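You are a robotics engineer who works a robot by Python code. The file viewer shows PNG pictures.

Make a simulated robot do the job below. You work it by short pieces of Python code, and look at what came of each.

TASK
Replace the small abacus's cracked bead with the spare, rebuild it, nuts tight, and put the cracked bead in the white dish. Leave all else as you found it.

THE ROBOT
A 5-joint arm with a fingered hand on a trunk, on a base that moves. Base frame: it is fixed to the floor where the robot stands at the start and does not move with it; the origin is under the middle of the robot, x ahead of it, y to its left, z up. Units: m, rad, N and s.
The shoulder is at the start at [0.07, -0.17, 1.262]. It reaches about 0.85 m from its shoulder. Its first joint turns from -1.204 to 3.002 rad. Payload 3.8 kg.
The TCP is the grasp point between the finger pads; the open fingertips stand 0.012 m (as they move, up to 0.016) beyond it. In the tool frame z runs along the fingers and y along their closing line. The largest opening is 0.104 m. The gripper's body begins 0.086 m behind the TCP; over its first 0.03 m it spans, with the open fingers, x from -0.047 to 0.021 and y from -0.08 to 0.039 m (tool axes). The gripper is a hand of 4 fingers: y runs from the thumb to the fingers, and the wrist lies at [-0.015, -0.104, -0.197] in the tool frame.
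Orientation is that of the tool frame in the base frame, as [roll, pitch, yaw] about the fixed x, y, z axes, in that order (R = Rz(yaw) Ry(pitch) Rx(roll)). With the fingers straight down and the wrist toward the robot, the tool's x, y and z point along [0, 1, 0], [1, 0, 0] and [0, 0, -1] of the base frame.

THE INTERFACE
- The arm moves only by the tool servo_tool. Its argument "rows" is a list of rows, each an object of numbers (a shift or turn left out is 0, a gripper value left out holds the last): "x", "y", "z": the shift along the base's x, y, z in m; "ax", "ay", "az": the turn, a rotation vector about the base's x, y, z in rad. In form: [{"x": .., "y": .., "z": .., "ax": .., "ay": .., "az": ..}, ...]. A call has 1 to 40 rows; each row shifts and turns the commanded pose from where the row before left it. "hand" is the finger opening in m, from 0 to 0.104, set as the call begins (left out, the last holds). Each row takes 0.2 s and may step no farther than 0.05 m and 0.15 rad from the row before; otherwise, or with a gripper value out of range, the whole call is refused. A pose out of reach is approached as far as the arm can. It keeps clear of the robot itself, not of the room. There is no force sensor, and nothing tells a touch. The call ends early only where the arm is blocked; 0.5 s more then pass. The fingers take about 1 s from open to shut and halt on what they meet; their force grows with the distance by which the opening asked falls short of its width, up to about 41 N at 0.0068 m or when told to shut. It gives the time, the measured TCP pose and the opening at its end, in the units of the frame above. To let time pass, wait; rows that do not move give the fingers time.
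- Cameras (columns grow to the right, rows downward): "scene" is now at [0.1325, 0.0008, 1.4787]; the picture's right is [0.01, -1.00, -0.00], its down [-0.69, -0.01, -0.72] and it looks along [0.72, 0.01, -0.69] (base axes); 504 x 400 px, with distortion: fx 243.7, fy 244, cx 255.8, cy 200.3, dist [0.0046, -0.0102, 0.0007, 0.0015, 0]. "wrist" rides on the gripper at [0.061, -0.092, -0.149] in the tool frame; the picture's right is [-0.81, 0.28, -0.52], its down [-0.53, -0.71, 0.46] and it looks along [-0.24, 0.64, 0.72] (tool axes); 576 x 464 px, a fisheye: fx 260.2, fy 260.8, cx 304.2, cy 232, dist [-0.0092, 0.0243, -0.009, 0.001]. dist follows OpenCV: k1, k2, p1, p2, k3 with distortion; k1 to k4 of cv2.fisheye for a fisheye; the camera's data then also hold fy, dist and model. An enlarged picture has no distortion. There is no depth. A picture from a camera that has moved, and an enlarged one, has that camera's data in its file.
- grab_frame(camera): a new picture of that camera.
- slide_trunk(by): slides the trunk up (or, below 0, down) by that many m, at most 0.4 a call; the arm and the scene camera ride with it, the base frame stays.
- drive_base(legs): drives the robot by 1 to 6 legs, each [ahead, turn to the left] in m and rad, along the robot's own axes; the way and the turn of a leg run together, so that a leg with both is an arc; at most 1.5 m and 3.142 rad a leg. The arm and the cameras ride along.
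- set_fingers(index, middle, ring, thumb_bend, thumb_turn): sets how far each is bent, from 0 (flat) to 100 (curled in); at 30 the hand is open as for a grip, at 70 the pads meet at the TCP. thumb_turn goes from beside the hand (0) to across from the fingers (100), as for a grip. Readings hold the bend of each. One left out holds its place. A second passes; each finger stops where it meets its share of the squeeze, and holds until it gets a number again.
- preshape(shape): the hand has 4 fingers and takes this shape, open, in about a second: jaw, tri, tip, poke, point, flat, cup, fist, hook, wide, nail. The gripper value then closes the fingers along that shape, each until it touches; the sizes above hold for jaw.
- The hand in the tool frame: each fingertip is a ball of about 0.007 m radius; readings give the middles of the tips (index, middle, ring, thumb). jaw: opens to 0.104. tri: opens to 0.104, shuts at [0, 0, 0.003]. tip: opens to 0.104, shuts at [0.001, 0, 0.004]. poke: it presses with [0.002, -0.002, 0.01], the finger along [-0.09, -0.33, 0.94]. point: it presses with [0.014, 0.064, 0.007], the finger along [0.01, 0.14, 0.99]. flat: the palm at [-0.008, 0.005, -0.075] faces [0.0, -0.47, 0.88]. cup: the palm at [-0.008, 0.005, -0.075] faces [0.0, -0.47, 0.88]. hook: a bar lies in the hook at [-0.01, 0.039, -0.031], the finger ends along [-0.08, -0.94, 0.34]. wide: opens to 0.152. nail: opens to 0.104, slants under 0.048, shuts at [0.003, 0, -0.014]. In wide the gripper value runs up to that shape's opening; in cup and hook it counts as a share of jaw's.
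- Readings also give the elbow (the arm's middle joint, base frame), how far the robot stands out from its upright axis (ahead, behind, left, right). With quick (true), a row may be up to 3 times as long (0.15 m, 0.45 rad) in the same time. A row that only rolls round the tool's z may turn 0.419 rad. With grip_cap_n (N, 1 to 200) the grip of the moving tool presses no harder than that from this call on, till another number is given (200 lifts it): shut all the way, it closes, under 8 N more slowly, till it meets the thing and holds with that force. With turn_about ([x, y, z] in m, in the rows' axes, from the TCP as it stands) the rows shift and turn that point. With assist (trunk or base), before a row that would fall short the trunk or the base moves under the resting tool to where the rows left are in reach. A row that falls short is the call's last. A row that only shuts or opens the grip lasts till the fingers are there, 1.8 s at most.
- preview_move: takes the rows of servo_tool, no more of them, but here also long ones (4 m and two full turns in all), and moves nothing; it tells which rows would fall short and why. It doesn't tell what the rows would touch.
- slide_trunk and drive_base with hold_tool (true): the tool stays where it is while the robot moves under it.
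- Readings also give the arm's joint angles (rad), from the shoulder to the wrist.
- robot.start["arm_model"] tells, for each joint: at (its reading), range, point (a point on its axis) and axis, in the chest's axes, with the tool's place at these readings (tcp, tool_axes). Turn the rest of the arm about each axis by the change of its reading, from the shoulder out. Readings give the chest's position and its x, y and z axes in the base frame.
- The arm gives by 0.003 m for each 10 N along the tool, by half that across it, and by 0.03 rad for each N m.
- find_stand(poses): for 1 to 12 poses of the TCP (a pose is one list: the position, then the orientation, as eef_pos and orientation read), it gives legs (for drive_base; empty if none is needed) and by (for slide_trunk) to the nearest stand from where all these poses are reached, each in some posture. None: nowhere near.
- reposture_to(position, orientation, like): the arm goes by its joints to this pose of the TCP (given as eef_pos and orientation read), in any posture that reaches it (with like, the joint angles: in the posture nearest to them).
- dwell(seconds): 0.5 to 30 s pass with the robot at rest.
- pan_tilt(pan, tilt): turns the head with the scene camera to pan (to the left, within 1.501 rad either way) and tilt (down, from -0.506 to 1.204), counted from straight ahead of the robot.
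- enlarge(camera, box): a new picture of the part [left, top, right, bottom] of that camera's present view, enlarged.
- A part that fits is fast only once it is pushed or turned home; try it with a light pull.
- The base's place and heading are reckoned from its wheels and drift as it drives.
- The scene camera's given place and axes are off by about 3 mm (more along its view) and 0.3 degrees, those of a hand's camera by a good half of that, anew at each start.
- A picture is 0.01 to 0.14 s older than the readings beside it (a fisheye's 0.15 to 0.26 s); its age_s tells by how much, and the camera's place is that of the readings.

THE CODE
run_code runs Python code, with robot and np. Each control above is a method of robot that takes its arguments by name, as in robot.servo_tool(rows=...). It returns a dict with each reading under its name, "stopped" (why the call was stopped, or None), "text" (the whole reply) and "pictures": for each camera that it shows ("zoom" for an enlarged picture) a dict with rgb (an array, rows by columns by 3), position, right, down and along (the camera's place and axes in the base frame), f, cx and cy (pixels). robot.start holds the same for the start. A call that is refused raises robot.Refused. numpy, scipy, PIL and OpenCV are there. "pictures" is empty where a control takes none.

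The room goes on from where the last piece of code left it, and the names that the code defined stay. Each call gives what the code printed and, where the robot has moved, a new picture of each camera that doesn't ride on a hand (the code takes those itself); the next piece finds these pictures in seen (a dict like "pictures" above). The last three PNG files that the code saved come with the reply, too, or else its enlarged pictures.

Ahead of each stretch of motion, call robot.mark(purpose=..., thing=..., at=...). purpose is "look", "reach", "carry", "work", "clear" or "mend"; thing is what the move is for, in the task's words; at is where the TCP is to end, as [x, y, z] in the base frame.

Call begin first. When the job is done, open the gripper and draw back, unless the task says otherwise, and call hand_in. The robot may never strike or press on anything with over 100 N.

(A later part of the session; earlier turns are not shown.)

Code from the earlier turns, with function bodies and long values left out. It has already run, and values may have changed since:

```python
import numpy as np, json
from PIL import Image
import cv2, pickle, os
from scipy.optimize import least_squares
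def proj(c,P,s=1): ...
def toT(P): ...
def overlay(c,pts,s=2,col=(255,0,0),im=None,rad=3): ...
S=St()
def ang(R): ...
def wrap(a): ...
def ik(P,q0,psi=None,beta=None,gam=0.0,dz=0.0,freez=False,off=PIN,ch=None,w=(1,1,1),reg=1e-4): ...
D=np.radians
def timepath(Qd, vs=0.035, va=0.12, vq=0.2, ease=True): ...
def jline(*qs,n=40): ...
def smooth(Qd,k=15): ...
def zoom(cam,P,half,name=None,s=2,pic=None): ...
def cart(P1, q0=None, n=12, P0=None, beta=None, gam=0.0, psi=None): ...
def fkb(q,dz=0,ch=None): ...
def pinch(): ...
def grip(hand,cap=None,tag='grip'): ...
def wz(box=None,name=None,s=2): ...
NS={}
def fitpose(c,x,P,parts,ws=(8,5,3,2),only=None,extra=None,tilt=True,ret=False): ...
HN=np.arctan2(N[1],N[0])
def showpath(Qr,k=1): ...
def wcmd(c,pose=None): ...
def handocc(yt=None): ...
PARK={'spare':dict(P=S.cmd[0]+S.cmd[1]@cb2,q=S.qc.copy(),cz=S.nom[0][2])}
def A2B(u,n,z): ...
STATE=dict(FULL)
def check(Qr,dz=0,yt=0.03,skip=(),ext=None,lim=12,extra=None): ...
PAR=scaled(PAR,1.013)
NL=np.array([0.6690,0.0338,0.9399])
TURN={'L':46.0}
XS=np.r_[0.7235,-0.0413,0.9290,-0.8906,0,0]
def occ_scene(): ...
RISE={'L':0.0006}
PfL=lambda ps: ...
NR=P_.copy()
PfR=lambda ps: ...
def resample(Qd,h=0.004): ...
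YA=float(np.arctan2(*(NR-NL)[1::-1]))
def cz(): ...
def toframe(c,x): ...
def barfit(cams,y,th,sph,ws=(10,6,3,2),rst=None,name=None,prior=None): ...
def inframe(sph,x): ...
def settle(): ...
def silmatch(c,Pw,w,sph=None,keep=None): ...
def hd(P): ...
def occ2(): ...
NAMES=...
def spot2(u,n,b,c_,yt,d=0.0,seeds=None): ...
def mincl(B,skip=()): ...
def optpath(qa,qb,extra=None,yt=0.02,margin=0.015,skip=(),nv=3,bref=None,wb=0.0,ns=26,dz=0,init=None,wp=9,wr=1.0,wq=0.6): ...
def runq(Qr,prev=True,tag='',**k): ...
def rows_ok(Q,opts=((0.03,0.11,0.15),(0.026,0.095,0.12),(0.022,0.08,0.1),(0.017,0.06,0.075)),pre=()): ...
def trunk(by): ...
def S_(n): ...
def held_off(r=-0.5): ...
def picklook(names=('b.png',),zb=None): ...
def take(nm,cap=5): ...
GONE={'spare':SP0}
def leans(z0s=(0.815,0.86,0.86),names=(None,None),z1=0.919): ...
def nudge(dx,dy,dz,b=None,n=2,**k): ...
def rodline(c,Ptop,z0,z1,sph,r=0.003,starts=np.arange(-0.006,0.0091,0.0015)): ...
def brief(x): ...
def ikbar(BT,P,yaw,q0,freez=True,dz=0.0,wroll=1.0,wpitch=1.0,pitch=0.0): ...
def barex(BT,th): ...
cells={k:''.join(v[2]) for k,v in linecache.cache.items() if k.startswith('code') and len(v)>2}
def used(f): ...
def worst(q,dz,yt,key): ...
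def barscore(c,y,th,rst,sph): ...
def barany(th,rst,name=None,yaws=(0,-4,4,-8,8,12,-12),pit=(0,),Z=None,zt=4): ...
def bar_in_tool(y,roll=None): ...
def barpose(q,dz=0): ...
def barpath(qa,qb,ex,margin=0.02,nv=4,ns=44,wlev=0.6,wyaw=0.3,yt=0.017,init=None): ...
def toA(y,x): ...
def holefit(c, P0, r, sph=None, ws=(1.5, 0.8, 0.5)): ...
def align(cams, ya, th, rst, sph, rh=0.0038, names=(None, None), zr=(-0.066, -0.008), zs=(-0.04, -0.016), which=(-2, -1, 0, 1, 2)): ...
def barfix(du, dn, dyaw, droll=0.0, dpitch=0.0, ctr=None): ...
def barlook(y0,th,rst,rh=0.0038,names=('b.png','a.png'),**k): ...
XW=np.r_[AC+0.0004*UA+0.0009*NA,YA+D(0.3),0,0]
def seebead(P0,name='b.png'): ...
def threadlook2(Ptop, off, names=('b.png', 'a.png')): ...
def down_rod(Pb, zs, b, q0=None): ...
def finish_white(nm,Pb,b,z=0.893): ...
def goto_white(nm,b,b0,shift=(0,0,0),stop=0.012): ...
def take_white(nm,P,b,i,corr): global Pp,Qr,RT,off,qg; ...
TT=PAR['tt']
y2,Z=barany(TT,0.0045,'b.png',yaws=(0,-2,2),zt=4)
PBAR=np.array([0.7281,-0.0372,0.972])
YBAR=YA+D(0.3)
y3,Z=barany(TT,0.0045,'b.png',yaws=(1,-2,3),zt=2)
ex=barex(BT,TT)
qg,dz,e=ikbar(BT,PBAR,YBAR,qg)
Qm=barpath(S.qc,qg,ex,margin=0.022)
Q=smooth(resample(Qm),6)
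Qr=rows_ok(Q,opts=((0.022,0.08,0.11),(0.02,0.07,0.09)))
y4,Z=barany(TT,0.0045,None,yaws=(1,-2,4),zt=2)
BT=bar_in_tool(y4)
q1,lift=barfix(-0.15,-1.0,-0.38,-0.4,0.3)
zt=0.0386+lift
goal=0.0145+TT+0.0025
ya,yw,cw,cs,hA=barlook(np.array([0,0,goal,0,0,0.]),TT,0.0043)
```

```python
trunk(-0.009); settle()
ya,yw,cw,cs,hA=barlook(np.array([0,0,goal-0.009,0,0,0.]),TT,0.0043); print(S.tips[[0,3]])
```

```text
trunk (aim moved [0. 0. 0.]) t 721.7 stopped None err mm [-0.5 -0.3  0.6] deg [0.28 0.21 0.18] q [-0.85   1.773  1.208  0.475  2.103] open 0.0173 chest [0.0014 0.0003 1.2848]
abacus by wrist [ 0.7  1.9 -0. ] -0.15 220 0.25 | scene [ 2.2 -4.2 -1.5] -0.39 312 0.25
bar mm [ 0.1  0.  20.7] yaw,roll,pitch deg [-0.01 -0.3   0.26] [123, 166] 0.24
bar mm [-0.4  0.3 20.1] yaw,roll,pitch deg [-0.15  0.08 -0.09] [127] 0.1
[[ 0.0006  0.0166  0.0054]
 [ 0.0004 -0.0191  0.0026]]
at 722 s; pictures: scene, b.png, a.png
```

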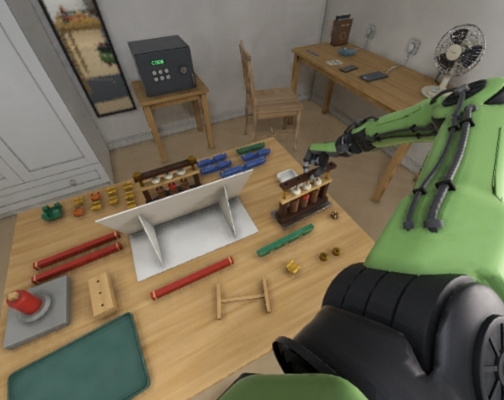

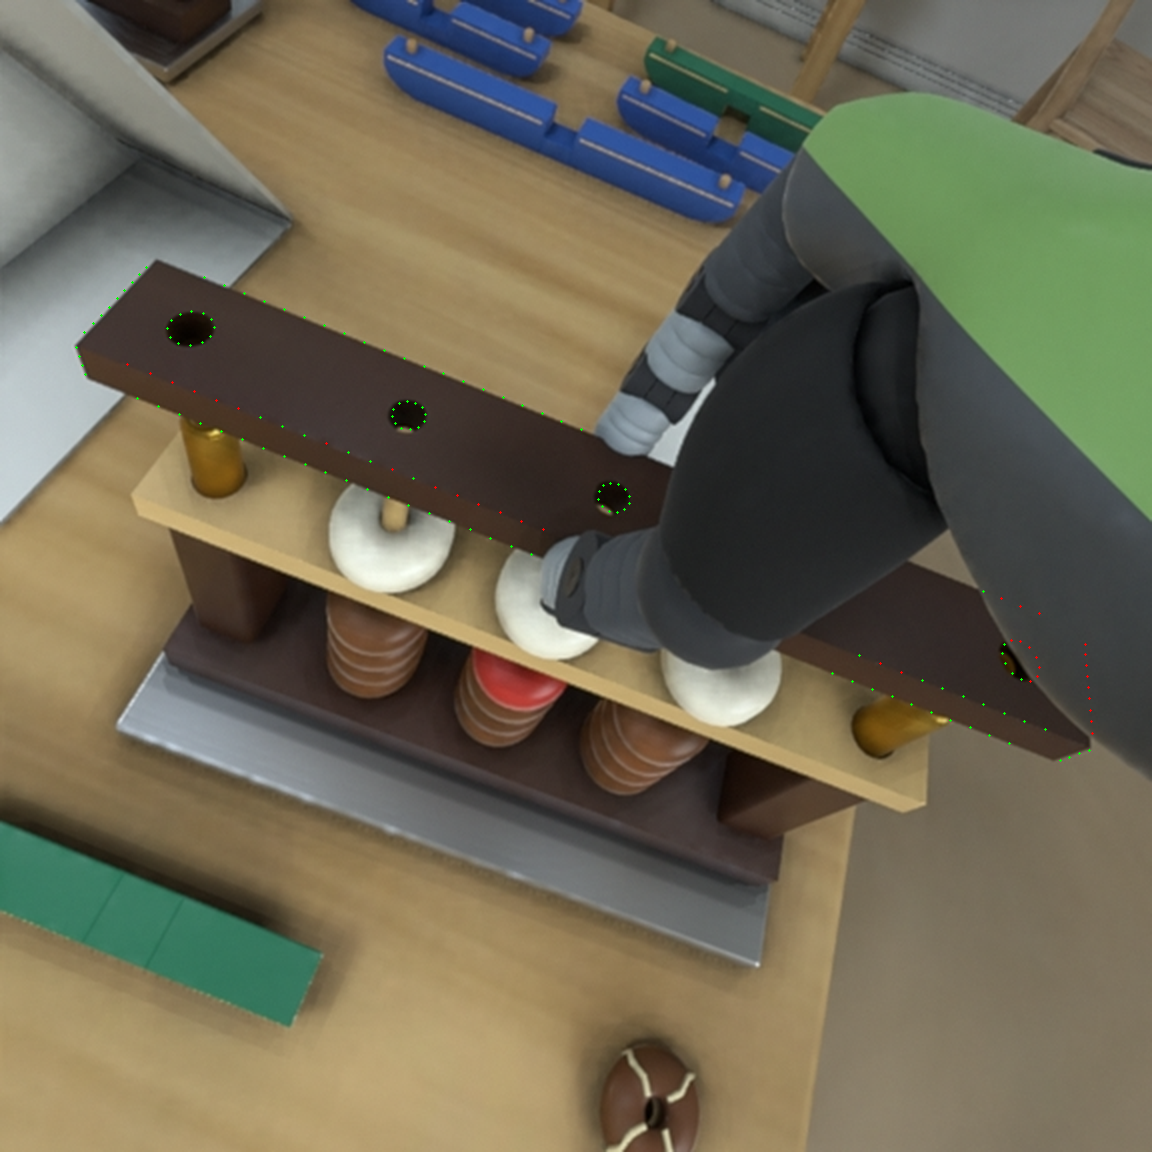

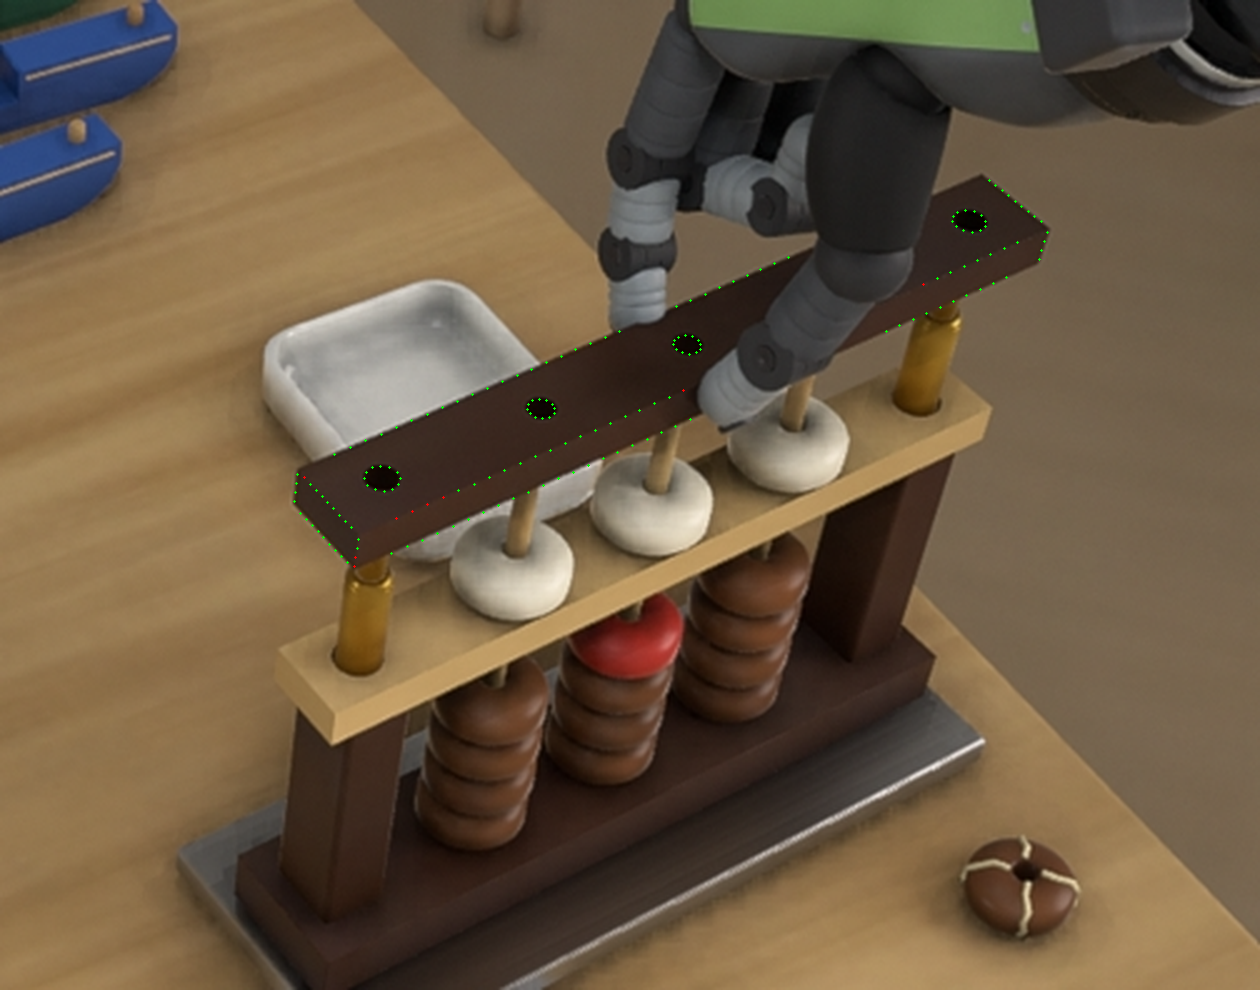

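```python
trunk(-0.015); settle()
ya,yw,cw,cs,hA=barlook(np.array([0,0,0.0055,0,0,0.]),TT,None); print(S.tips[[0,3]]); y5,Z=barany(TT,None,None,yaws=(0.5,),zt=2)
```

```text
trunk (aim moved [ 0.  0. -0.]) t 723.2 stopped None err mm [-0.6  0.  -0.2] deg [0.23 0.18 0.18] q [-0.85   1.775  1.21   0.473  2.103] open 0.0173 chest [ 0.0009 -0.002   1.2694]
abacus by wrist [ 0.3  1.6 -0. ] -0.14 192 0.2 | scene [ 2.4 -4.1 -1.5] -0.37 270 0.26
bar mm [0.3 0.4 5.4] yaw,roll,pitch deg [-0.05 -0.29  0.19] [108, 133] 0.25
bar mm [0.1 0.6 4.9] yaw,roll,pitch deg [-0.08  0.02  0.04] [107] 0.14
[[ 0.0006  0.0166  0.0054]
 [ 0.0004 -0.0191  0.0026]]
t 723.7 score 81 from pinch [ 5.9 -5.1  4.6] yaw rel 2.9 roll,pitch [24.45  4.97] tips [[0.6, 16.6, 5.4], [0.4, -19.1, 2.6]]
at 724 s; pictures: scene, b.png, a.png
```

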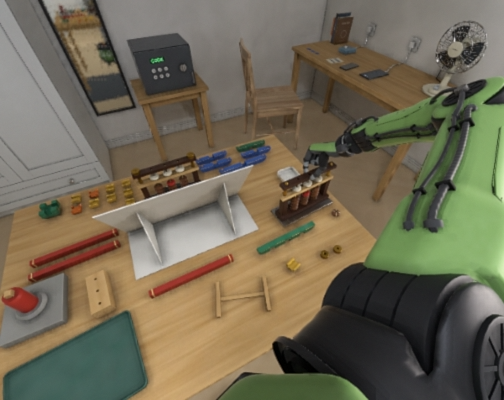

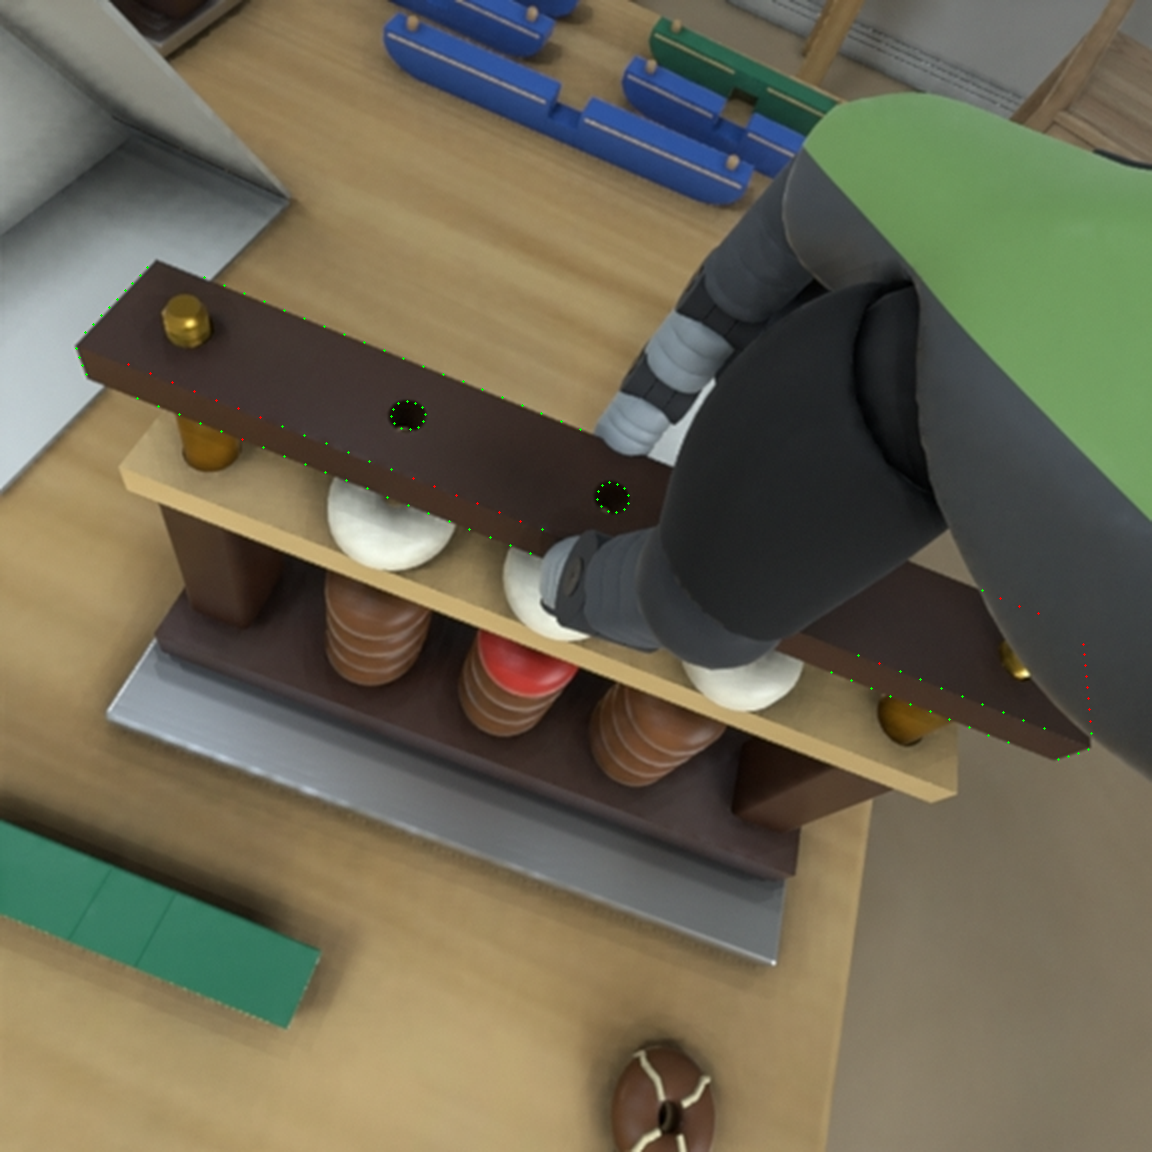

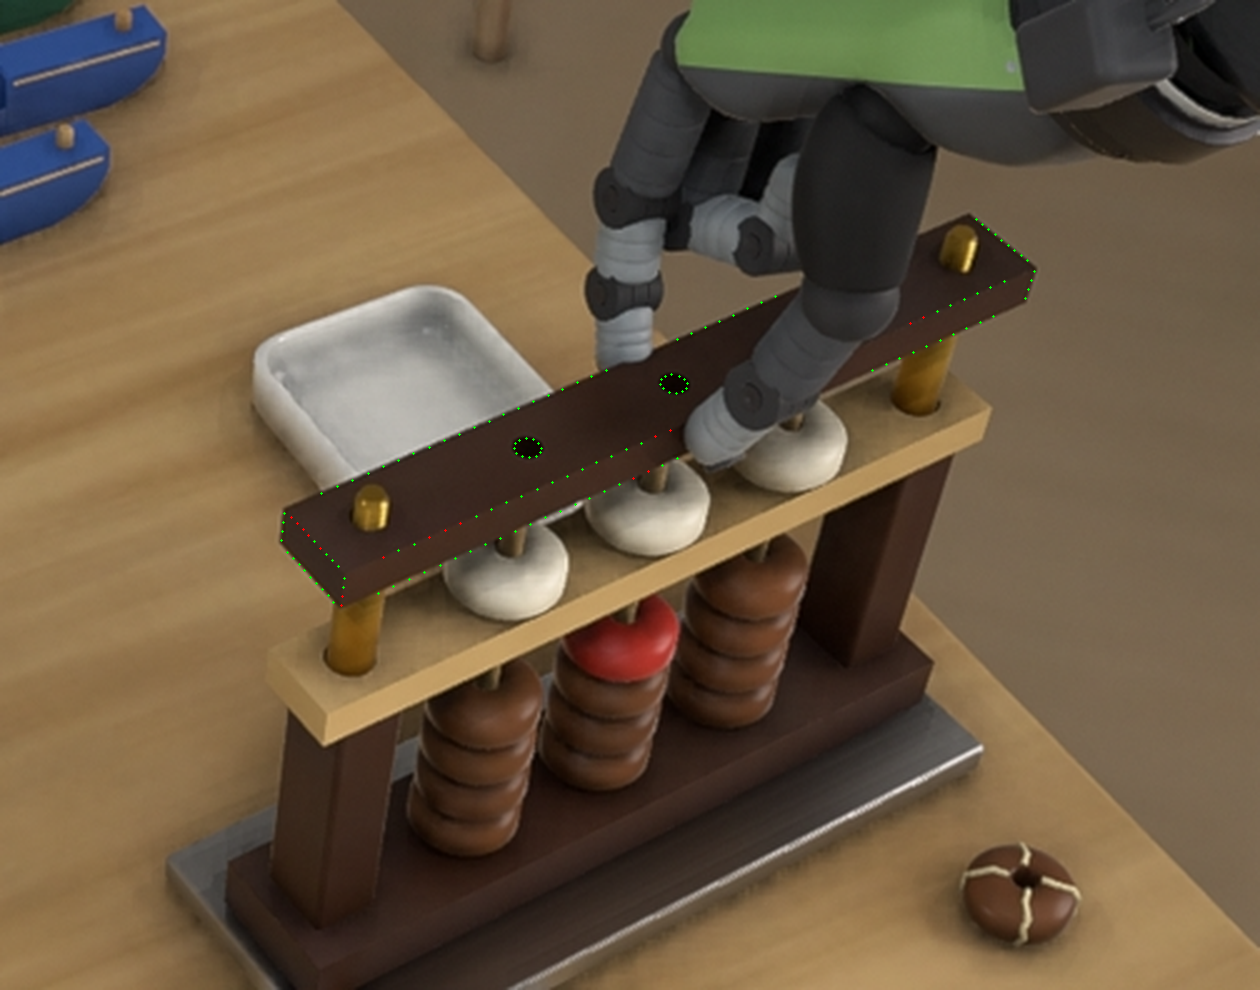

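```python
trunk(-0.0066)
robot.mark(purpose='clear',thing=NAMES['top'],at=(pinch()+[0,0,0.04]).tolist())
grip(0.039); settle(); STATE['top']=1
Zs=zoom('scene',A2B(0,0,-0.04),46,'a.png',2); Zw=wcmd(wz([165,150,425,410])); Image.fromarray(cv2.resize(Zw['rgb'],None,fx=2,fy=2,interpolation=cv2.INTER_CUBIC)).save('b.png')
xs=fitpose(Zs,XS[:4],PAR,STATE,(8,5,3,2),only=('mid','studL','studR','postL','postR','plate'),extra=occ_scene(),tilt=False)
yt_=barfit([toframe(Zs,xs)],np.zeros(6),TT,inframe(handocc(),XW),ws=(5,3,2),prior=np.array([.0003,.0003,.01,.003,.01,.2])); print(cz(),pinch())
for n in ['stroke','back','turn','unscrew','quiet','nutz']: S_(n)
print(RISE,TURN,NL,NR,PfL,PfR)
```

```text
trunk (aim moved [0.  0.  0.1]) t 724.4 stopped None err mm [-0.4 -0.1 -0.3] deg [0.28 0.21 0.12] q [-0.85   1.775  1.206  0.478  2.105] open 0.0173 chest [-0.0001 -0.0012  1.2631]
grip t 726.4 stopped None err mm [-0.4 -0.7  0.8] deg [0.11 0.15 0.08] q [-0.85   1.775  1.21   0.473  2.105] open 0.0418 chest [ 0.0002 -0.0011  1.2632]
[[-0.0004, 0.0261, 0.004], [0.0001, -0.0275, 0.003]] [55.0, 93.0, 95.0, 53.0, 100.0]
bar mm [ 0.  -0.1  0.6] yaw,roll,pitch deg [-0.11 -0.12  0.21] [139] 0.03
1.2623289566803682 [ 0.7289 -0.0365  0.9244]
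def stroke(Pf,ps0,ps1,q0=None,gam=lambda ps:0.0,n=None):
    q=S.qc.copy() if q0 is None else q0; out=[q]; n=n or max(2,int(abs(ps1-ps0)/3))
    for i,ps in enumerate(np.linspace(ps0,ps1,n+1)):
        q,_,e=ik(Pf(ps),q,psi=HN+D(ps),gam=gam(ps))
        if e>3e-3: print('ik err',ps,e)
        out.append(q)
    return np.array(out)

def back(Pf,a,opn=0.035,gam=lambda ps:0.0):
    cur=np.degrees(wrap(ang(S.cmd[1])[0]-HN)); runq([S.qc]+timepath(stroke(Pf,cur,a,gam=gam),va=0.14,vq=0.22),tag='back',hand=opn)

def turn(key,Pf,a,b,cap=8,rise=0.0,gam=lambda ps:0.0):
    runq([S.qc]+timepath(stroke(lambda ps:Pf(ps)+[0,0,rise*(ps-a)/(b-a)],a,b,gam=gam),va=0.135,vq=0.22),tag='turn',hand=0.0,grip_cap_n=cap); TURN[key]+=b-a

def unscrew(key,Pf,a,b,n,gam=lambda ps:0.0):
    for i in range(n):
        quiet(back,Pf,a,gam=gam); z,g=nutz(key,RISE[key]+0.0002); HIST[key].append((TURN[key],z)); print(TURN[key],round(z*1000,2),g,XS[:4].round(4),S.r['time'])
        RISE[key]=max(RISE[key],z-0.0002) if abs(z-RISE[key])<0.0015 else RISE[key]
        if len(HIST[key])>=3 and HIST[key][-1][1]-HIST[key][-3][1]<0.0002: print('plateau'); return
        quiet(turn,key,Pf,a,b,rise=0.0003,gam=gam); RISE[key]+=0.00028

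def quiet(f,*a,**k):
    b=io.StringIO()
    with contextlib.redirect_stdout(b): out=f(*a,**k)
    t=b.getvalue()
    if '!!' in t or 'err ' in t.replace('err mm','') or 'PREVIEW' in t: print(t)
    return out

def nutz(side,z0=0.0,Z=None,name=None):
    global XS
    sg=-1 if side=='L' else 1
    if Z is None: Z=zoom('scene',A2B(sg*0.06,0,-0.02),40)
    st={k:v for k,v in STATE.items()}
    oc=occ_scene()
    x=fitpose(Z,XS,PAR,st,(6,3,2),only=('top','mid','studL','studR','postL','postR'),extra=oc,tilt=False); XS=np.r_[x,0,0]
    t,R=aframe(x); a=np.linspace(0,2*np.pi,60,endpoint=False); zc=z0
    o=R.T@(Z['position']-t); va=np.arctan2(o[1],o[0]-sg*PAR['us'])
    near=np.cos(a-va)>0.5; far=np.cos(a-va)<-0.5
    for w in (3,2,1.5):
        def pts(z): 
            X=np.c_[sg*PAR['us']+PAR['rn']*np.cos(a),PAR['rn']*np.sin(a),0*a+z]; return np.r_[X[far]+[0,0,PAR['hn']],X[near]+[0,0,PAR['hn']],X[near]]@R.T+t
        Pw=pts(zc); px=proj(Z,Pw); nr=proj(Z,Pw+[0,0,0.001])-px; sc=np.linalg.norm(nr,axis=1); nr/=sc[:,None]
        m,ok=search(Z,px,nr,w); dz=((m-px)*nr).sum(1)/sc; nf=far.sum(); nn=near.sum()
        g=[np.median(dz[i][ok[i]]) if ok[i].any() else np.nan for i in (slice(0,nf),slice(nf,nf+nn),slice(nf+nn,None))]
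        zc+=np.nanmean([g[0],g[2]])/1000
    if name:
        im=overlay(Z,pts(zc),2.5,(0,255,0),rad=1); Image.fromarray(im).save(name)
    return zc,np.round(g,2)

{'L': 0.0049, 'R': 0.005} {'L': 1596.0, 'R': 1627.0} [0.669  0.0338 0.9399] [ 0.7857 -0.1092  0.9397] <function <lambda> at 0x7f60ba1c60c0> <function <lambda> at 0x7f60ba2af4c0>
at 727 s; pictures: scene, a.png, b.png
```

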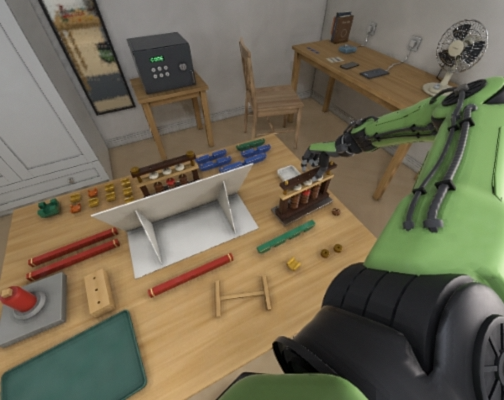

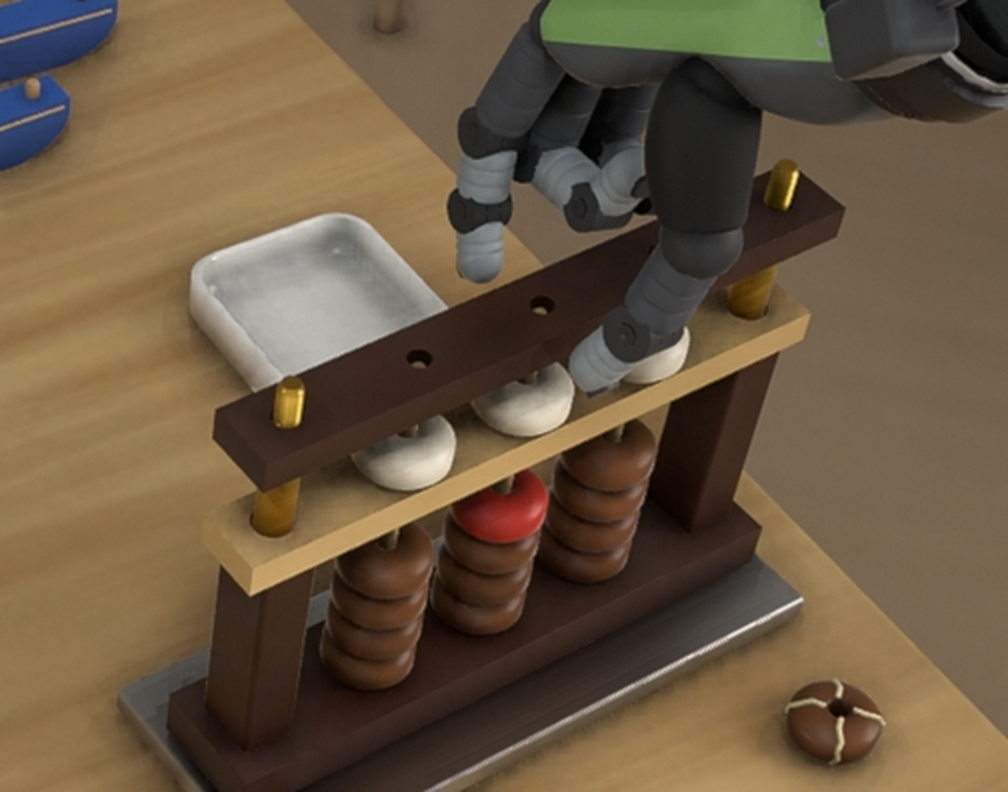

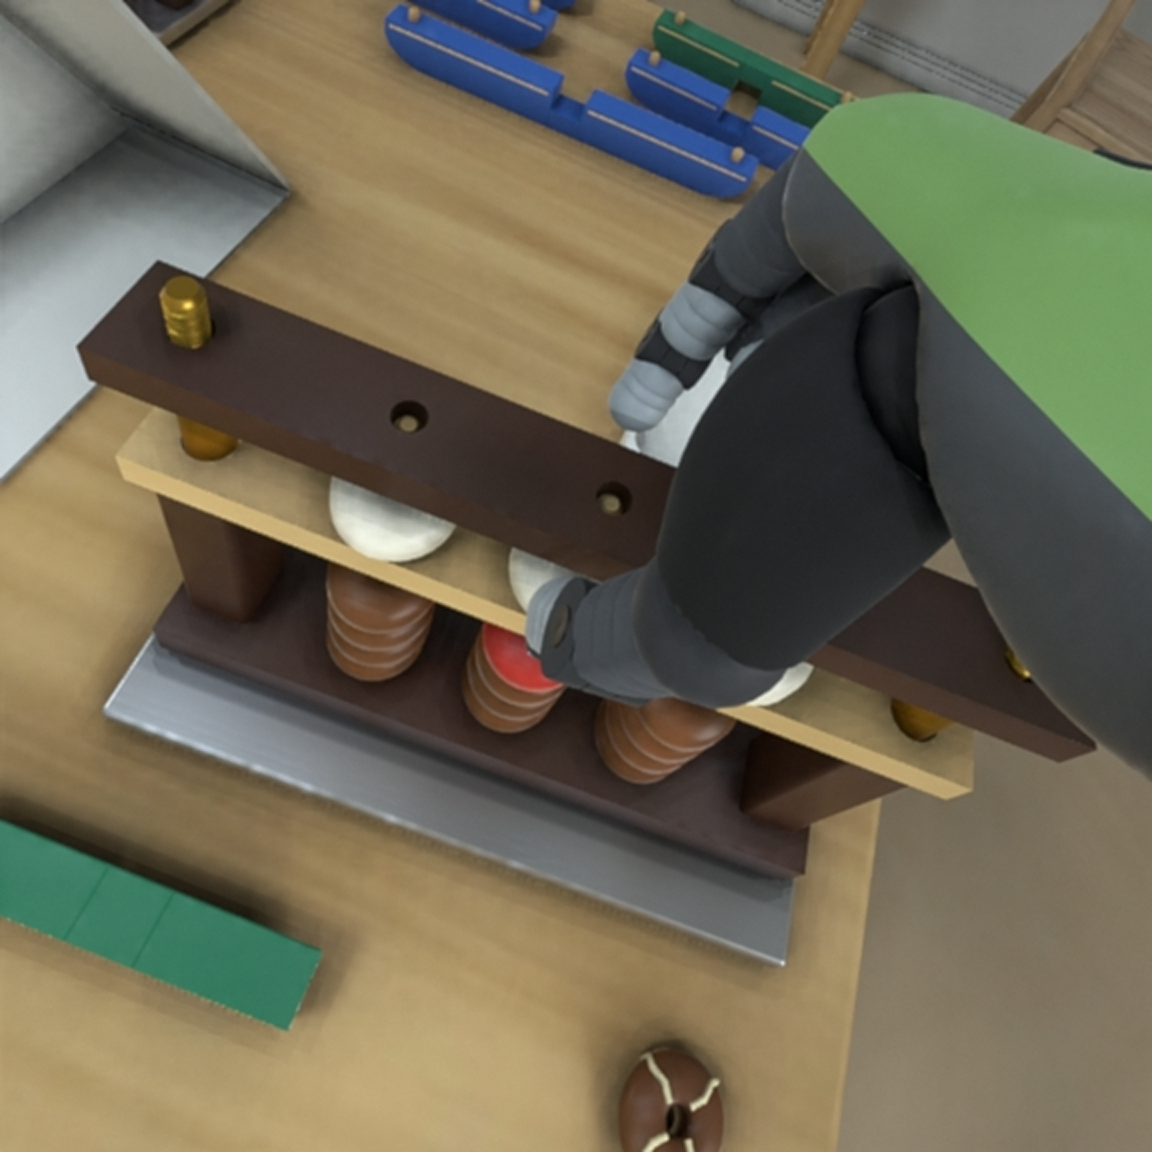

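```python
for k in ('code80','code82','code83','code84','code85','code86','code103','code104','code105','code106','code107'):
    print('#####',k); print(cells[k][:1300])
RISE={'L':0.005,'R':0.005}
for key,Pf,rng_ in (('L',PfL,range(2,90,12)),('R',PfR,range(-31,54,12))):
    q=S.qc.copy()
    for ps in rng_:
        q,_,e=ik(Pf(ps),q,psi=HN+D(ps)); print(key,ps,np.degrees(ang(fkb(q)[1])[1]).round(1),q.round(2),round(e,4))
```

```text
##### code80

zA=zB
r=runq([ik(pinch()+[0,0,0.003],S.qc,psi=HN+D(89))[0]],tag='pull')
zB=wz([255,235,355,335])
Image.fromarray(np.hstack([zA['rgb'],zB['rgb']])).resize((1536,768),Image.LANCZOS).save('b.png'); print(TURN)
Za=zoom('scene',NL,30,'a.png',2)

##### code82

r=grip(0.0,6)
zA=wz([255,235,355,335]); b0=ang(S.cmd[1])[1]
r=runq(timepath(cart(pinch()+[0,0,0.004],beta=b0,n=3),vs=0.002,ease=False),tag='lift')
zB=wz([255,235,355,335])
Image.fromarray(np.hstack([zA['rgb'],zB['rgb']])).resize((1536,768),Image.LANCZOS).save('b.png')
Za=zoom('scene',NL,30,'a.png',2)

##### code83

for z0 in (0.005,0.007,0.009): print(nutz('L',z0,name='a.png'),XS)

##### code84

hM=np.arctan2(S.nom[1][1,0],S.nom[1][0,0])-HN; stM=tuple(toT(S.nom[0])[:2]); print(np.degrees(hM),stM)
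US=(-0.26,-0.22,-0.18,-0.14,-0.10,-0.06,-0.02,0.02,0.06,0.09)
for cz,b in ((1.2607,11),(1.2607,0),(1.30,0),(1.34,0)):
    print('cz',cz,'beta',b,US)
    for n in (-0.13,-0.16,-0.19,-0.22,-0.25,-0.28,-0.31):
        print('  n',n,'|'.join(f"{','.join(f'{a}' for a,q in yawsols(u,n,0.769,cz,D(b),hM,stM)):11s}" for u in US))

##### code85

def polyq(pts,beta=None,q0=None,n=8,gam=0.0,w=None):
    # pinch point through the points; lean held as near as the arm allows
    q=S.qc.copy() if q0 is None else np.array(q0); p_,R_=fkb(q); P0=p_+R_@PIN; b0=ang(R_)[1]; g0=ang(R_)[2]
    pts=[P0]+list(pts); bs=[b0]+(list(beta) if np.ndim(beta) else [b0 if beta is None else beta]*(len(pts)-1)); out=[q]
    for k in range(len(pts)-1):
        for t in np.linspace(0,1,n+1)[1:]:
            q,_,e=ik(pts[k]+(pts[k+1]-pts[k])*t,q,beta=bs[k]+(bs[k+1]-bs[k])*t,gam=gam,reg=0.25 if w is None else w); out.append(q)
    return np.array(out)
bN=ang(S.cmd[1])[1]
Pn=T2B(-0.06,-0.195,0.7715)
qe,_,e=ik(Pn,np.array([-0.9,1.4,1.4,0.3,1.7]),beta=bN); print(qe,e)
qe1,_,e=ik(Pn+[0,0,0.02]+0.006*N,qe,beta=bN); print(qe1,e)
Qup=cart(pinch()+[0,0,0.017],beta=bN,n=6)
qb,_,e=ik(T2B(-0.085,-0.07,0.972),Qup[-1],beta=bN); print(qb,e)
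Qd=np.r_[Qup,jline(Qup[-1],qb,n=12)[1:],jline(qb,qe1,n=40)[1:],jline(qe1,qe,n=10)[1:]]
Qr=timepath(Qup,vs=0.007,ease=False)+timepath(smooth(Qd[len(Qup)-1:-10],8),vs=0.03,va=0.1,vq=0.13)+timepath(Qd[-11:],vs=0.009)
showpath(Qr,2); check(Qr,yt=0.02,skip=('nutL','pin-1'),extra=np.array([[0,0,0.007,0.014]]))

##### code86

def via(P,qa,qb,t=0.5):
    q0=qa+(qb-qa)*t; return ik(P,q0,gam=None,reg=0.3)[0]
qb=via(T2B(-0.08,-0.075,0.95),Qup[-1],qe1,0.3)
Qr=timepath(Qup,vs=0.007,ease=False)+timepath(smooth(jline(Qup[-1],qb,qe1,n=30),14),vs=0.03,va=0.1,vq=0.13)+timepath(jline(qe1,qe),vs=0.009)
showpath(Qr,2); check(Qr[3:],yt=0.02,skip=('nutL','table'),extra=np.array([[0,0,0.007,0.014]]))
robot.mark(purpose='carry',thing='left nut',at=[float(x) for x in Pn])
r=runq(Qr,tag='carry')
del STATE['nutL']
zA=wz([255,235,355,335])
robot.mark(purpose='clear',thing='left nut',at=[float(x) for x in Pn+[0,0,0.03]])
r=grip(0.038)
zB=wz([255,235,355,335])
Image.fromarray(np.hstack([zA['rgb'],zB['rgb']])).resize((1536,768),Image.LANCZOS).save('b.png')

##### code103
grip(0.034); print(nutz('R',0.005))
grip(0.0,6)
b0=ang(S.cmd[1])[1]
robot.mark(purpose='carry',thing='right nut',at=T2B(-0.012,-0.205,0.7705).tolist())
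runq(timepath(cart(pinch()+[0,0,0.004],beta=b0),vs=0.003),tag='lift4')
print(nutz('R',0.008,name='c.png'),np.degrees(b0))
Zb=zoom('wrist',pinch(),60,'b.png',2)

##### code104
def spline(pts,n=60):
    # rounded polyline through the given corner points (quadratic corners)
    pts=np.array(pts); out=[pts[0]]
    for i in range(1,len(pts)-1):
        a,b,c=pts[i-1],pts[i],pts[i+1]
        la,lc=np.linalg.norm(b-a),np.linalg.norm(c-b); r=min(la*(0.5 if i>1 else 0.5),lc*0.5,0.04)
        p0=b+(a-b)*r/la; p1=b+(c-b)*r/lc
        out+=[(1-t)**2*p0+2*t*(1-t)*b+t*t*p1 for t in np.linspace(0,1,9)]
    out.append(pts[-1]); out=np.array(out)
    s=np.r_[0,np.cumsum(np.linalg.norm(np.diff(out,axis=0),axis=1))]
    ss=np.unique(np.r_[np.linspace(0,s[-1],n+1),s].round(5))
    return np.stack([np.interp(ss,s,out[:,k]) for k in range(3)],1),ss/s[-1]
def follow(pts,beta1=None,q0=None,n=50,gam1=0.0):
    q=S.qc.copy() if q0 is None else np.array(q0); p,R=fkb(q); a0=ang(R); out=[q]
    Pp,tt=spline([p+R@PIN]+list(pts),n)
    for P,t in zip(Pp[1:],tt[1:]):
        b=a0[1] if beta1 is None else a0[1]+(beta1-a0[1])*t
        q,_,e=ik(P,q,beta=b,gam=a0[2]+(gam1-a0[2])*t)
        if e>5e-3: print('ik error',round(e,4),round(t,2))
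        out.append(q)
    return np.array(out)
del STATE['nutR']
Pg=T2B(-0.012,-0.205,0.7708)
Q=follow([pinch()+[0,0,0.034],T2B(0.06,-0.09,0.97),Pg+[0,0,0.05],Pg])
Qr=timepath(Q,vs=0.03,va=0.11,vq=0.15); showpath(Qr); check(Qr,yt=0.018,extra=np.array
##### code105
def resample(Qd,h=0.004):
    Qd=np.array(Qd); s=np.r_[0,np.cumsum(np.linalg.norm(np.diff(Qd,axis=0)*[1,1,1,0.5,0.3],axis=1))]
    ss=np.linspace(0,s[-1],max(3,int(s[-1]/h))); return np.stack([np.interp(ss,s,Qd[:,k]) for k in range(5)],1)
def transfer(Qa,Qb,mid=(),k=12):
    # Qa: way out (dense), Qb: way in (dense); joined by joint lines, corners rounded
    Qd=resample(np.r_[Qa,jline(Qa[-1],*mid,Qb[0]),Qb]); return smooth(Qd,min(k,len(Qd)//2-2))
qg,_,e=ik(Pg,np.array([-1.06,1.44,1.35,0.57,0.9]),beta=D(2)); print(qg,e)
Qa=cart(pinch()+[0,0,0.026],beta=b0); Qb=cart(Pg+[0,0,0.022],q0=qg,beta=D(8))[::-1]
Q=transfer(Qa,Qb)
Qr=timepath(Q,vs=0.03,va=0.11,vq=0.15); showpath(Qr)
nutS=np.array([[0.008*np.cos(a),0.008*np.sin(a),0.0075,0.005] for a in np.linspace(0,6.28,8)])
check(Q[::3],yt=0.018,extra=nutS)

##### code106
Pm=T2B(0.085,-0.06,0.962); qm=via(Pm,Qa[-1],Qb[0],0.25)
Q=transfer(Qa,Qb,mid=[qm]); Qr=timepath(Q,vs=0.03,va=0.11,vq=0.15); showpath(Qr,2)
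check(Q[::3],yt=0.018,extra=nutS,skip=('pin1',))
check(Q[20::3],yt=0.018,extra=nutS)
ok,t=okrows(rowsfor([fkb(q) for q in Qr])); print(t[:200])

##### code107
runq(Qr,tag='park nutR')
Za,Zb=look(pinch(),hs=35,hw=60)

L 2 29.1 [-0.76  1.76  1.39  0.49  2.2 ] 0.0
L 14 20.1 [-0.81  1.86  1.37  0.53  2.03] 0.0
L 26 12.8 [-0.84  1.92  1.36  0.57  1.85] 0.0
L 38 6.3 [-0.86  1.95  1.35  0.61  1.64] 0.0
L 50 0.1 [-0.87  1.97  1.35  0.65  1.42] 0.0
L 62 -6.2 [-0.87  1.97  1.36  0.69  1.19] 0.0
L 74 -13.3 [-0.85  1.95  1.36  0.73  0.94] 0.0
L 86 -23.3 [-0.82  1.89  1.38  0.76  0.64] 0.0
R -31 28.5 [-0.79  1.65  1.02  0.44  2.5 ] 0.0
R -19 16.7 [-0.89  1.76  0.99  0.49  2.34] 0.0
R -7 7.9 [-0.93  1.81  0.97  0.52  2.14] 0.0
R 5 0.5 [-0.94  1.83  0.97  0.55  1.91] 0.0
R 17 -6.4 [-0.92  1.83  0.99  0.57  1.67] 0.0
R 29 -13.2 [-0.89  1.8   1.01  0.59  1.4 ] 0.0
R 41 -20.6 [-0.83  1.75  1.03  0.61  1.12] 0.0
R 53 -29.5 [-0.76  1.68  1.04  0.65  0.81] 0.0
at 727 s; pictures: none, as the robot has not moved
```

```python
for nm,N_ in (('nutL',NL),('nutR',NR)):
    u,n,_=toT(PARK[nm]['P']); Pk=PARK.pop(nm); print(nm,round(u,4),round(n,4))
    for b in (-10,-5,0,5,10):
        s=[(p,q.round(2).tolist(),mincl(B)) for p,q,B in spot2(u,n,D(b),cz(),0.026)]
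        q0=np.array([-0.87,1.97,1.35,0.65,1.42] if nm=='nutL' else [-0.94,1.83,0.97,0.55,1.91]); out=[]
        for z in (0.955,0.942): q,_,e=ik(np.r_[N_[:2],z],q0,beta=D(b)); out.append((int(np.degrees(wrap(ang(fkb(q)[1])[0]-HN))),round(e,4)))
        print('  ',b,s,out)
    PARK[nm]=Pk
print(NS.shape,NS.min(0),NS.max(0)); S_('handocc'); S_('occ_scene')
```

```text
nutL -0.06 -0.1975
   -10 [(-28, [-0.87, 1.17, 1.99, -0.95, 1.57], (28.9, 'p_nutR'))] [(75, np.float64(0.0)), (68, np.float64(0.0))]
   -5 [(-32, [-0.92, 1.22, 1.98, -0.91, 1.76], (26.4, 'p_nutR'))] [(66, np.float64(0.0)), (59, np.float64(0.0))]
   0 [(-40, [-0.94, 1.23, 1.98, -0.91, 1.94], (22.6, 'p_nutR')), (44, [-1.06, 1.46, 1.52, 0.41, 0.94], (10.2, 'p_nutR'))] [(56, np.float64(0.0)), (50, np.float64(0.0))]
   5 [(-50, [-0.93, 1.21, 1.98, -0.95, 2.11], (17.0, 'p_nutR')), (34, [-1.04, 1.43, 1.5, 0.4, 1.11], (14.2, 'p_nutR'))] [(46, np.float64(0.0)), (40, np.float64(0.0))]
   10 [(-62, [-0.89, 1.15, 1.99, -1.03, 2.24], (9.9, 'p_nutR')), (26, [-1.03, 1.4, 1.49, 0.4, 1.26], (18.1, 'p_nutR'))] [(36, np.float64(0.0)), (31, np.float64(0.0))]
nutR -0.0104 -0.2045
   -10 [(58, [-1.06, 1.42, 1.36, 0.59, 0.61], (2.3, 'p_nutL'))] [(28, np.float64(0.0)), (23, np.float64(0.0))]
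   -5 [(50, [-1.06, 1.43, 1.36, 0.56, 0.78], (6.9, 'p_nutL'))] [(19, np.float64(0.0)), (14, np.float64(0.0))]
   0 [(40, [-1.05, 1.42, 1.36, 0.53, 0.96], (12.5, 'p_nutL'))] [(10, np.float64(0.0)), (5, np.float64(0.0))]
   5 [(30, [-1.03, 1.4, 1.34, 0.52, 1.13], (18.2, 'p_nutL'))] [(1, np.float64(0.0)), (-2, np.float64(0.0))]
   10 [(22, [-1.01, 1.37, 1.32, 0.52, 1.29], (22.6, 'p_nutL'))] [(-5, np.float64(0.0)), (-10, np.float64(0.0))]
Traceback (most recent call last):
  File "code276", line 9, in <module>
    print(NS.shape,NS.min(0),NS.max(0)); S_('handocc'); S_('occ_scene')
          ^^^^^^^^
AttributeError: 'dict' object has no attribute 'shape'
at 727 s; pictures: none, as the robot has not moved
```

```python
NUTS=np.array([[0.01285*np.cos(a),0.01285*np.sin(a),z] for a in np.linspace(0,2*np.pi,96,endpoint=False) for z in (0,-PAR['hn'])])
def goto_nut(nm,b,Qa,qseed,stop=0.014,yt=0.0255,hand=0.037):
    Pg=np.r_[PARK[nm]['P'][:2],0.7695]; qg,_,e=ik(Pg+[0,0,stop],np.array(qseed),beta=b+D(5)); assert e<1e-3,e
    Qb=cart(Pg+[0,0,0.030],q0=qg,beta=b+D(10))[::-1]
    Qm=optpath(Qa[-1],Qb[0],None,yt,margin=0.02)
    Q=smooth(resample(np.r_[Qa,Qm,Qb]),6); Qr=rows_ok(Q,opts=((0.026,0.11,0.15),(0.02,0.08,0.1))); showpath(Qr,4); check(Q[::2],yt=yt,lim=14)
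    robot.mark(purpose='reach',thing=NAMES[nm],at=Pg.tolist())
    runq(Qr,tag='over '+nm,hand=hand); settle()
def nutview(c,P0,sph,name=None,sc_=2):
    # centre of the nut's top face in one view, at the height given
    best=None; sc=c['f']/np.linalg.norm(P0-c['position'])/1000
    for d0 in [(0,0),(2,0),(-2,0),(0,2),(0,-2),(3,3),(-3,3),(3,-3),(-3,-3),(5,0),(-5,0),(0,5),(0,-5)]:
        x=np.r_[np.array(d0)/1000,0]; Pc=lambda x:P0+np.r_[x[:2],0]
        for w in (1.2,0.7,0.45):
            i,m,n=silmatch(c,Pc(x)+NUTS*(1+x[2]),max(1.5,w*sc),sph)
            if len(i)<8: break
            s_=least_squares(lambda y:np.r_[((proj(c,Pc(y)+NUTS[i]*(1+y[2]))-m)*n).sum(1)/sc,y[2]*30],x,x_scale=[0.001,0.001,0.01],loss='soft_l1',f_scale=0.15); x=s_.x
        else:
            score=(np.abs(s_.fun[:-1])<0.3).sum()
            if best is None or score>best[0]: best=(score,Pc(x),x[2],Pc(x)+NUTS[i]*(1+x[2]))
    h_=holefit(c,best[1],0.0043,sph,ws=(1.0,0.6,0.4)); pts=best[3] if h_ is None else np.r_[best[3],h_[3]]
    if name: Image.fromarray(overlay(c,pts,sc_,(0,255,0),rad=1)).save(name)
    print('nut outline pts',best[0],'size',round(best[2],3),'hole',None if h_ is None else (((h_[0]-best[1])*1000).round(2)[:2],round(h_[1]*1000,2),h_[2])); return best[1],h_
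def seenut(P0,name='b.png'):
    c=wcmd(zoom('wrist',P0-[0,0,0.004],55)); ho=occ2(); ho[:,3]-=0.001
    Pn,h_=nutview(c,P0,ho,name); print('nut top from pinch',hd(Pn)); return Pn
goto_nut('nutL',D(0),cart(pinch()+[0,0,0.026],beta=D(17)),[-1.06,1.46,1.52,0.41,0.94])
Pn=seenut(np.r_[PARK['nutL']['P'][:2],0.7725])
Zs=zoom('scene',A2B(0,0,-0.05),46,'a.png',2); ZTOP=Zs
```

```text
rows 15
[0.003 0.005 0.936] [ 3. 17. -0.] [-0.85  1.79  1.17  0.55  2.08]
[-0.012 -0.053  0.945] [25. 22. -4.] [-0.82  1.71  1.07  0.97  1.76]
[-0.033 -0.121  0.876] [38. 18. -4.] [-0.96  1.65  1.19  0.93  1.44]
[-0.057 -0.188  0.807] [50. 11. -1.] [-1.1   1.61  1.38  0.72  1.11]
[-0.06  -0.197  0.783] [48.  5. -0.] [-1.09  1.53  1.46  0.55  1.01]
clearance {'top': (2.6, 2), 'rod1': (12.5, 0), 'p_nutL': (9.2, 126), 'p_nutR': (13.7, 126)} of 127
over nutL t 730.3 stopped None err mm [-0.5  0.3  0.4] deg [-0.3   0.4   0.36] q [-1.1    1.539  1.463  0.553  1.009] open 0.0372 chest [ 0.0002 -0.0012  1.2632]
nut outline pts 51 size 0.002 hole (array([ 0.08, -0.1 ]), np.float64(4.21), 26)
nut top from pinch [  1.8   0.3 -11. ]
at 731 s; pictures: scene, b.png, a.png
```

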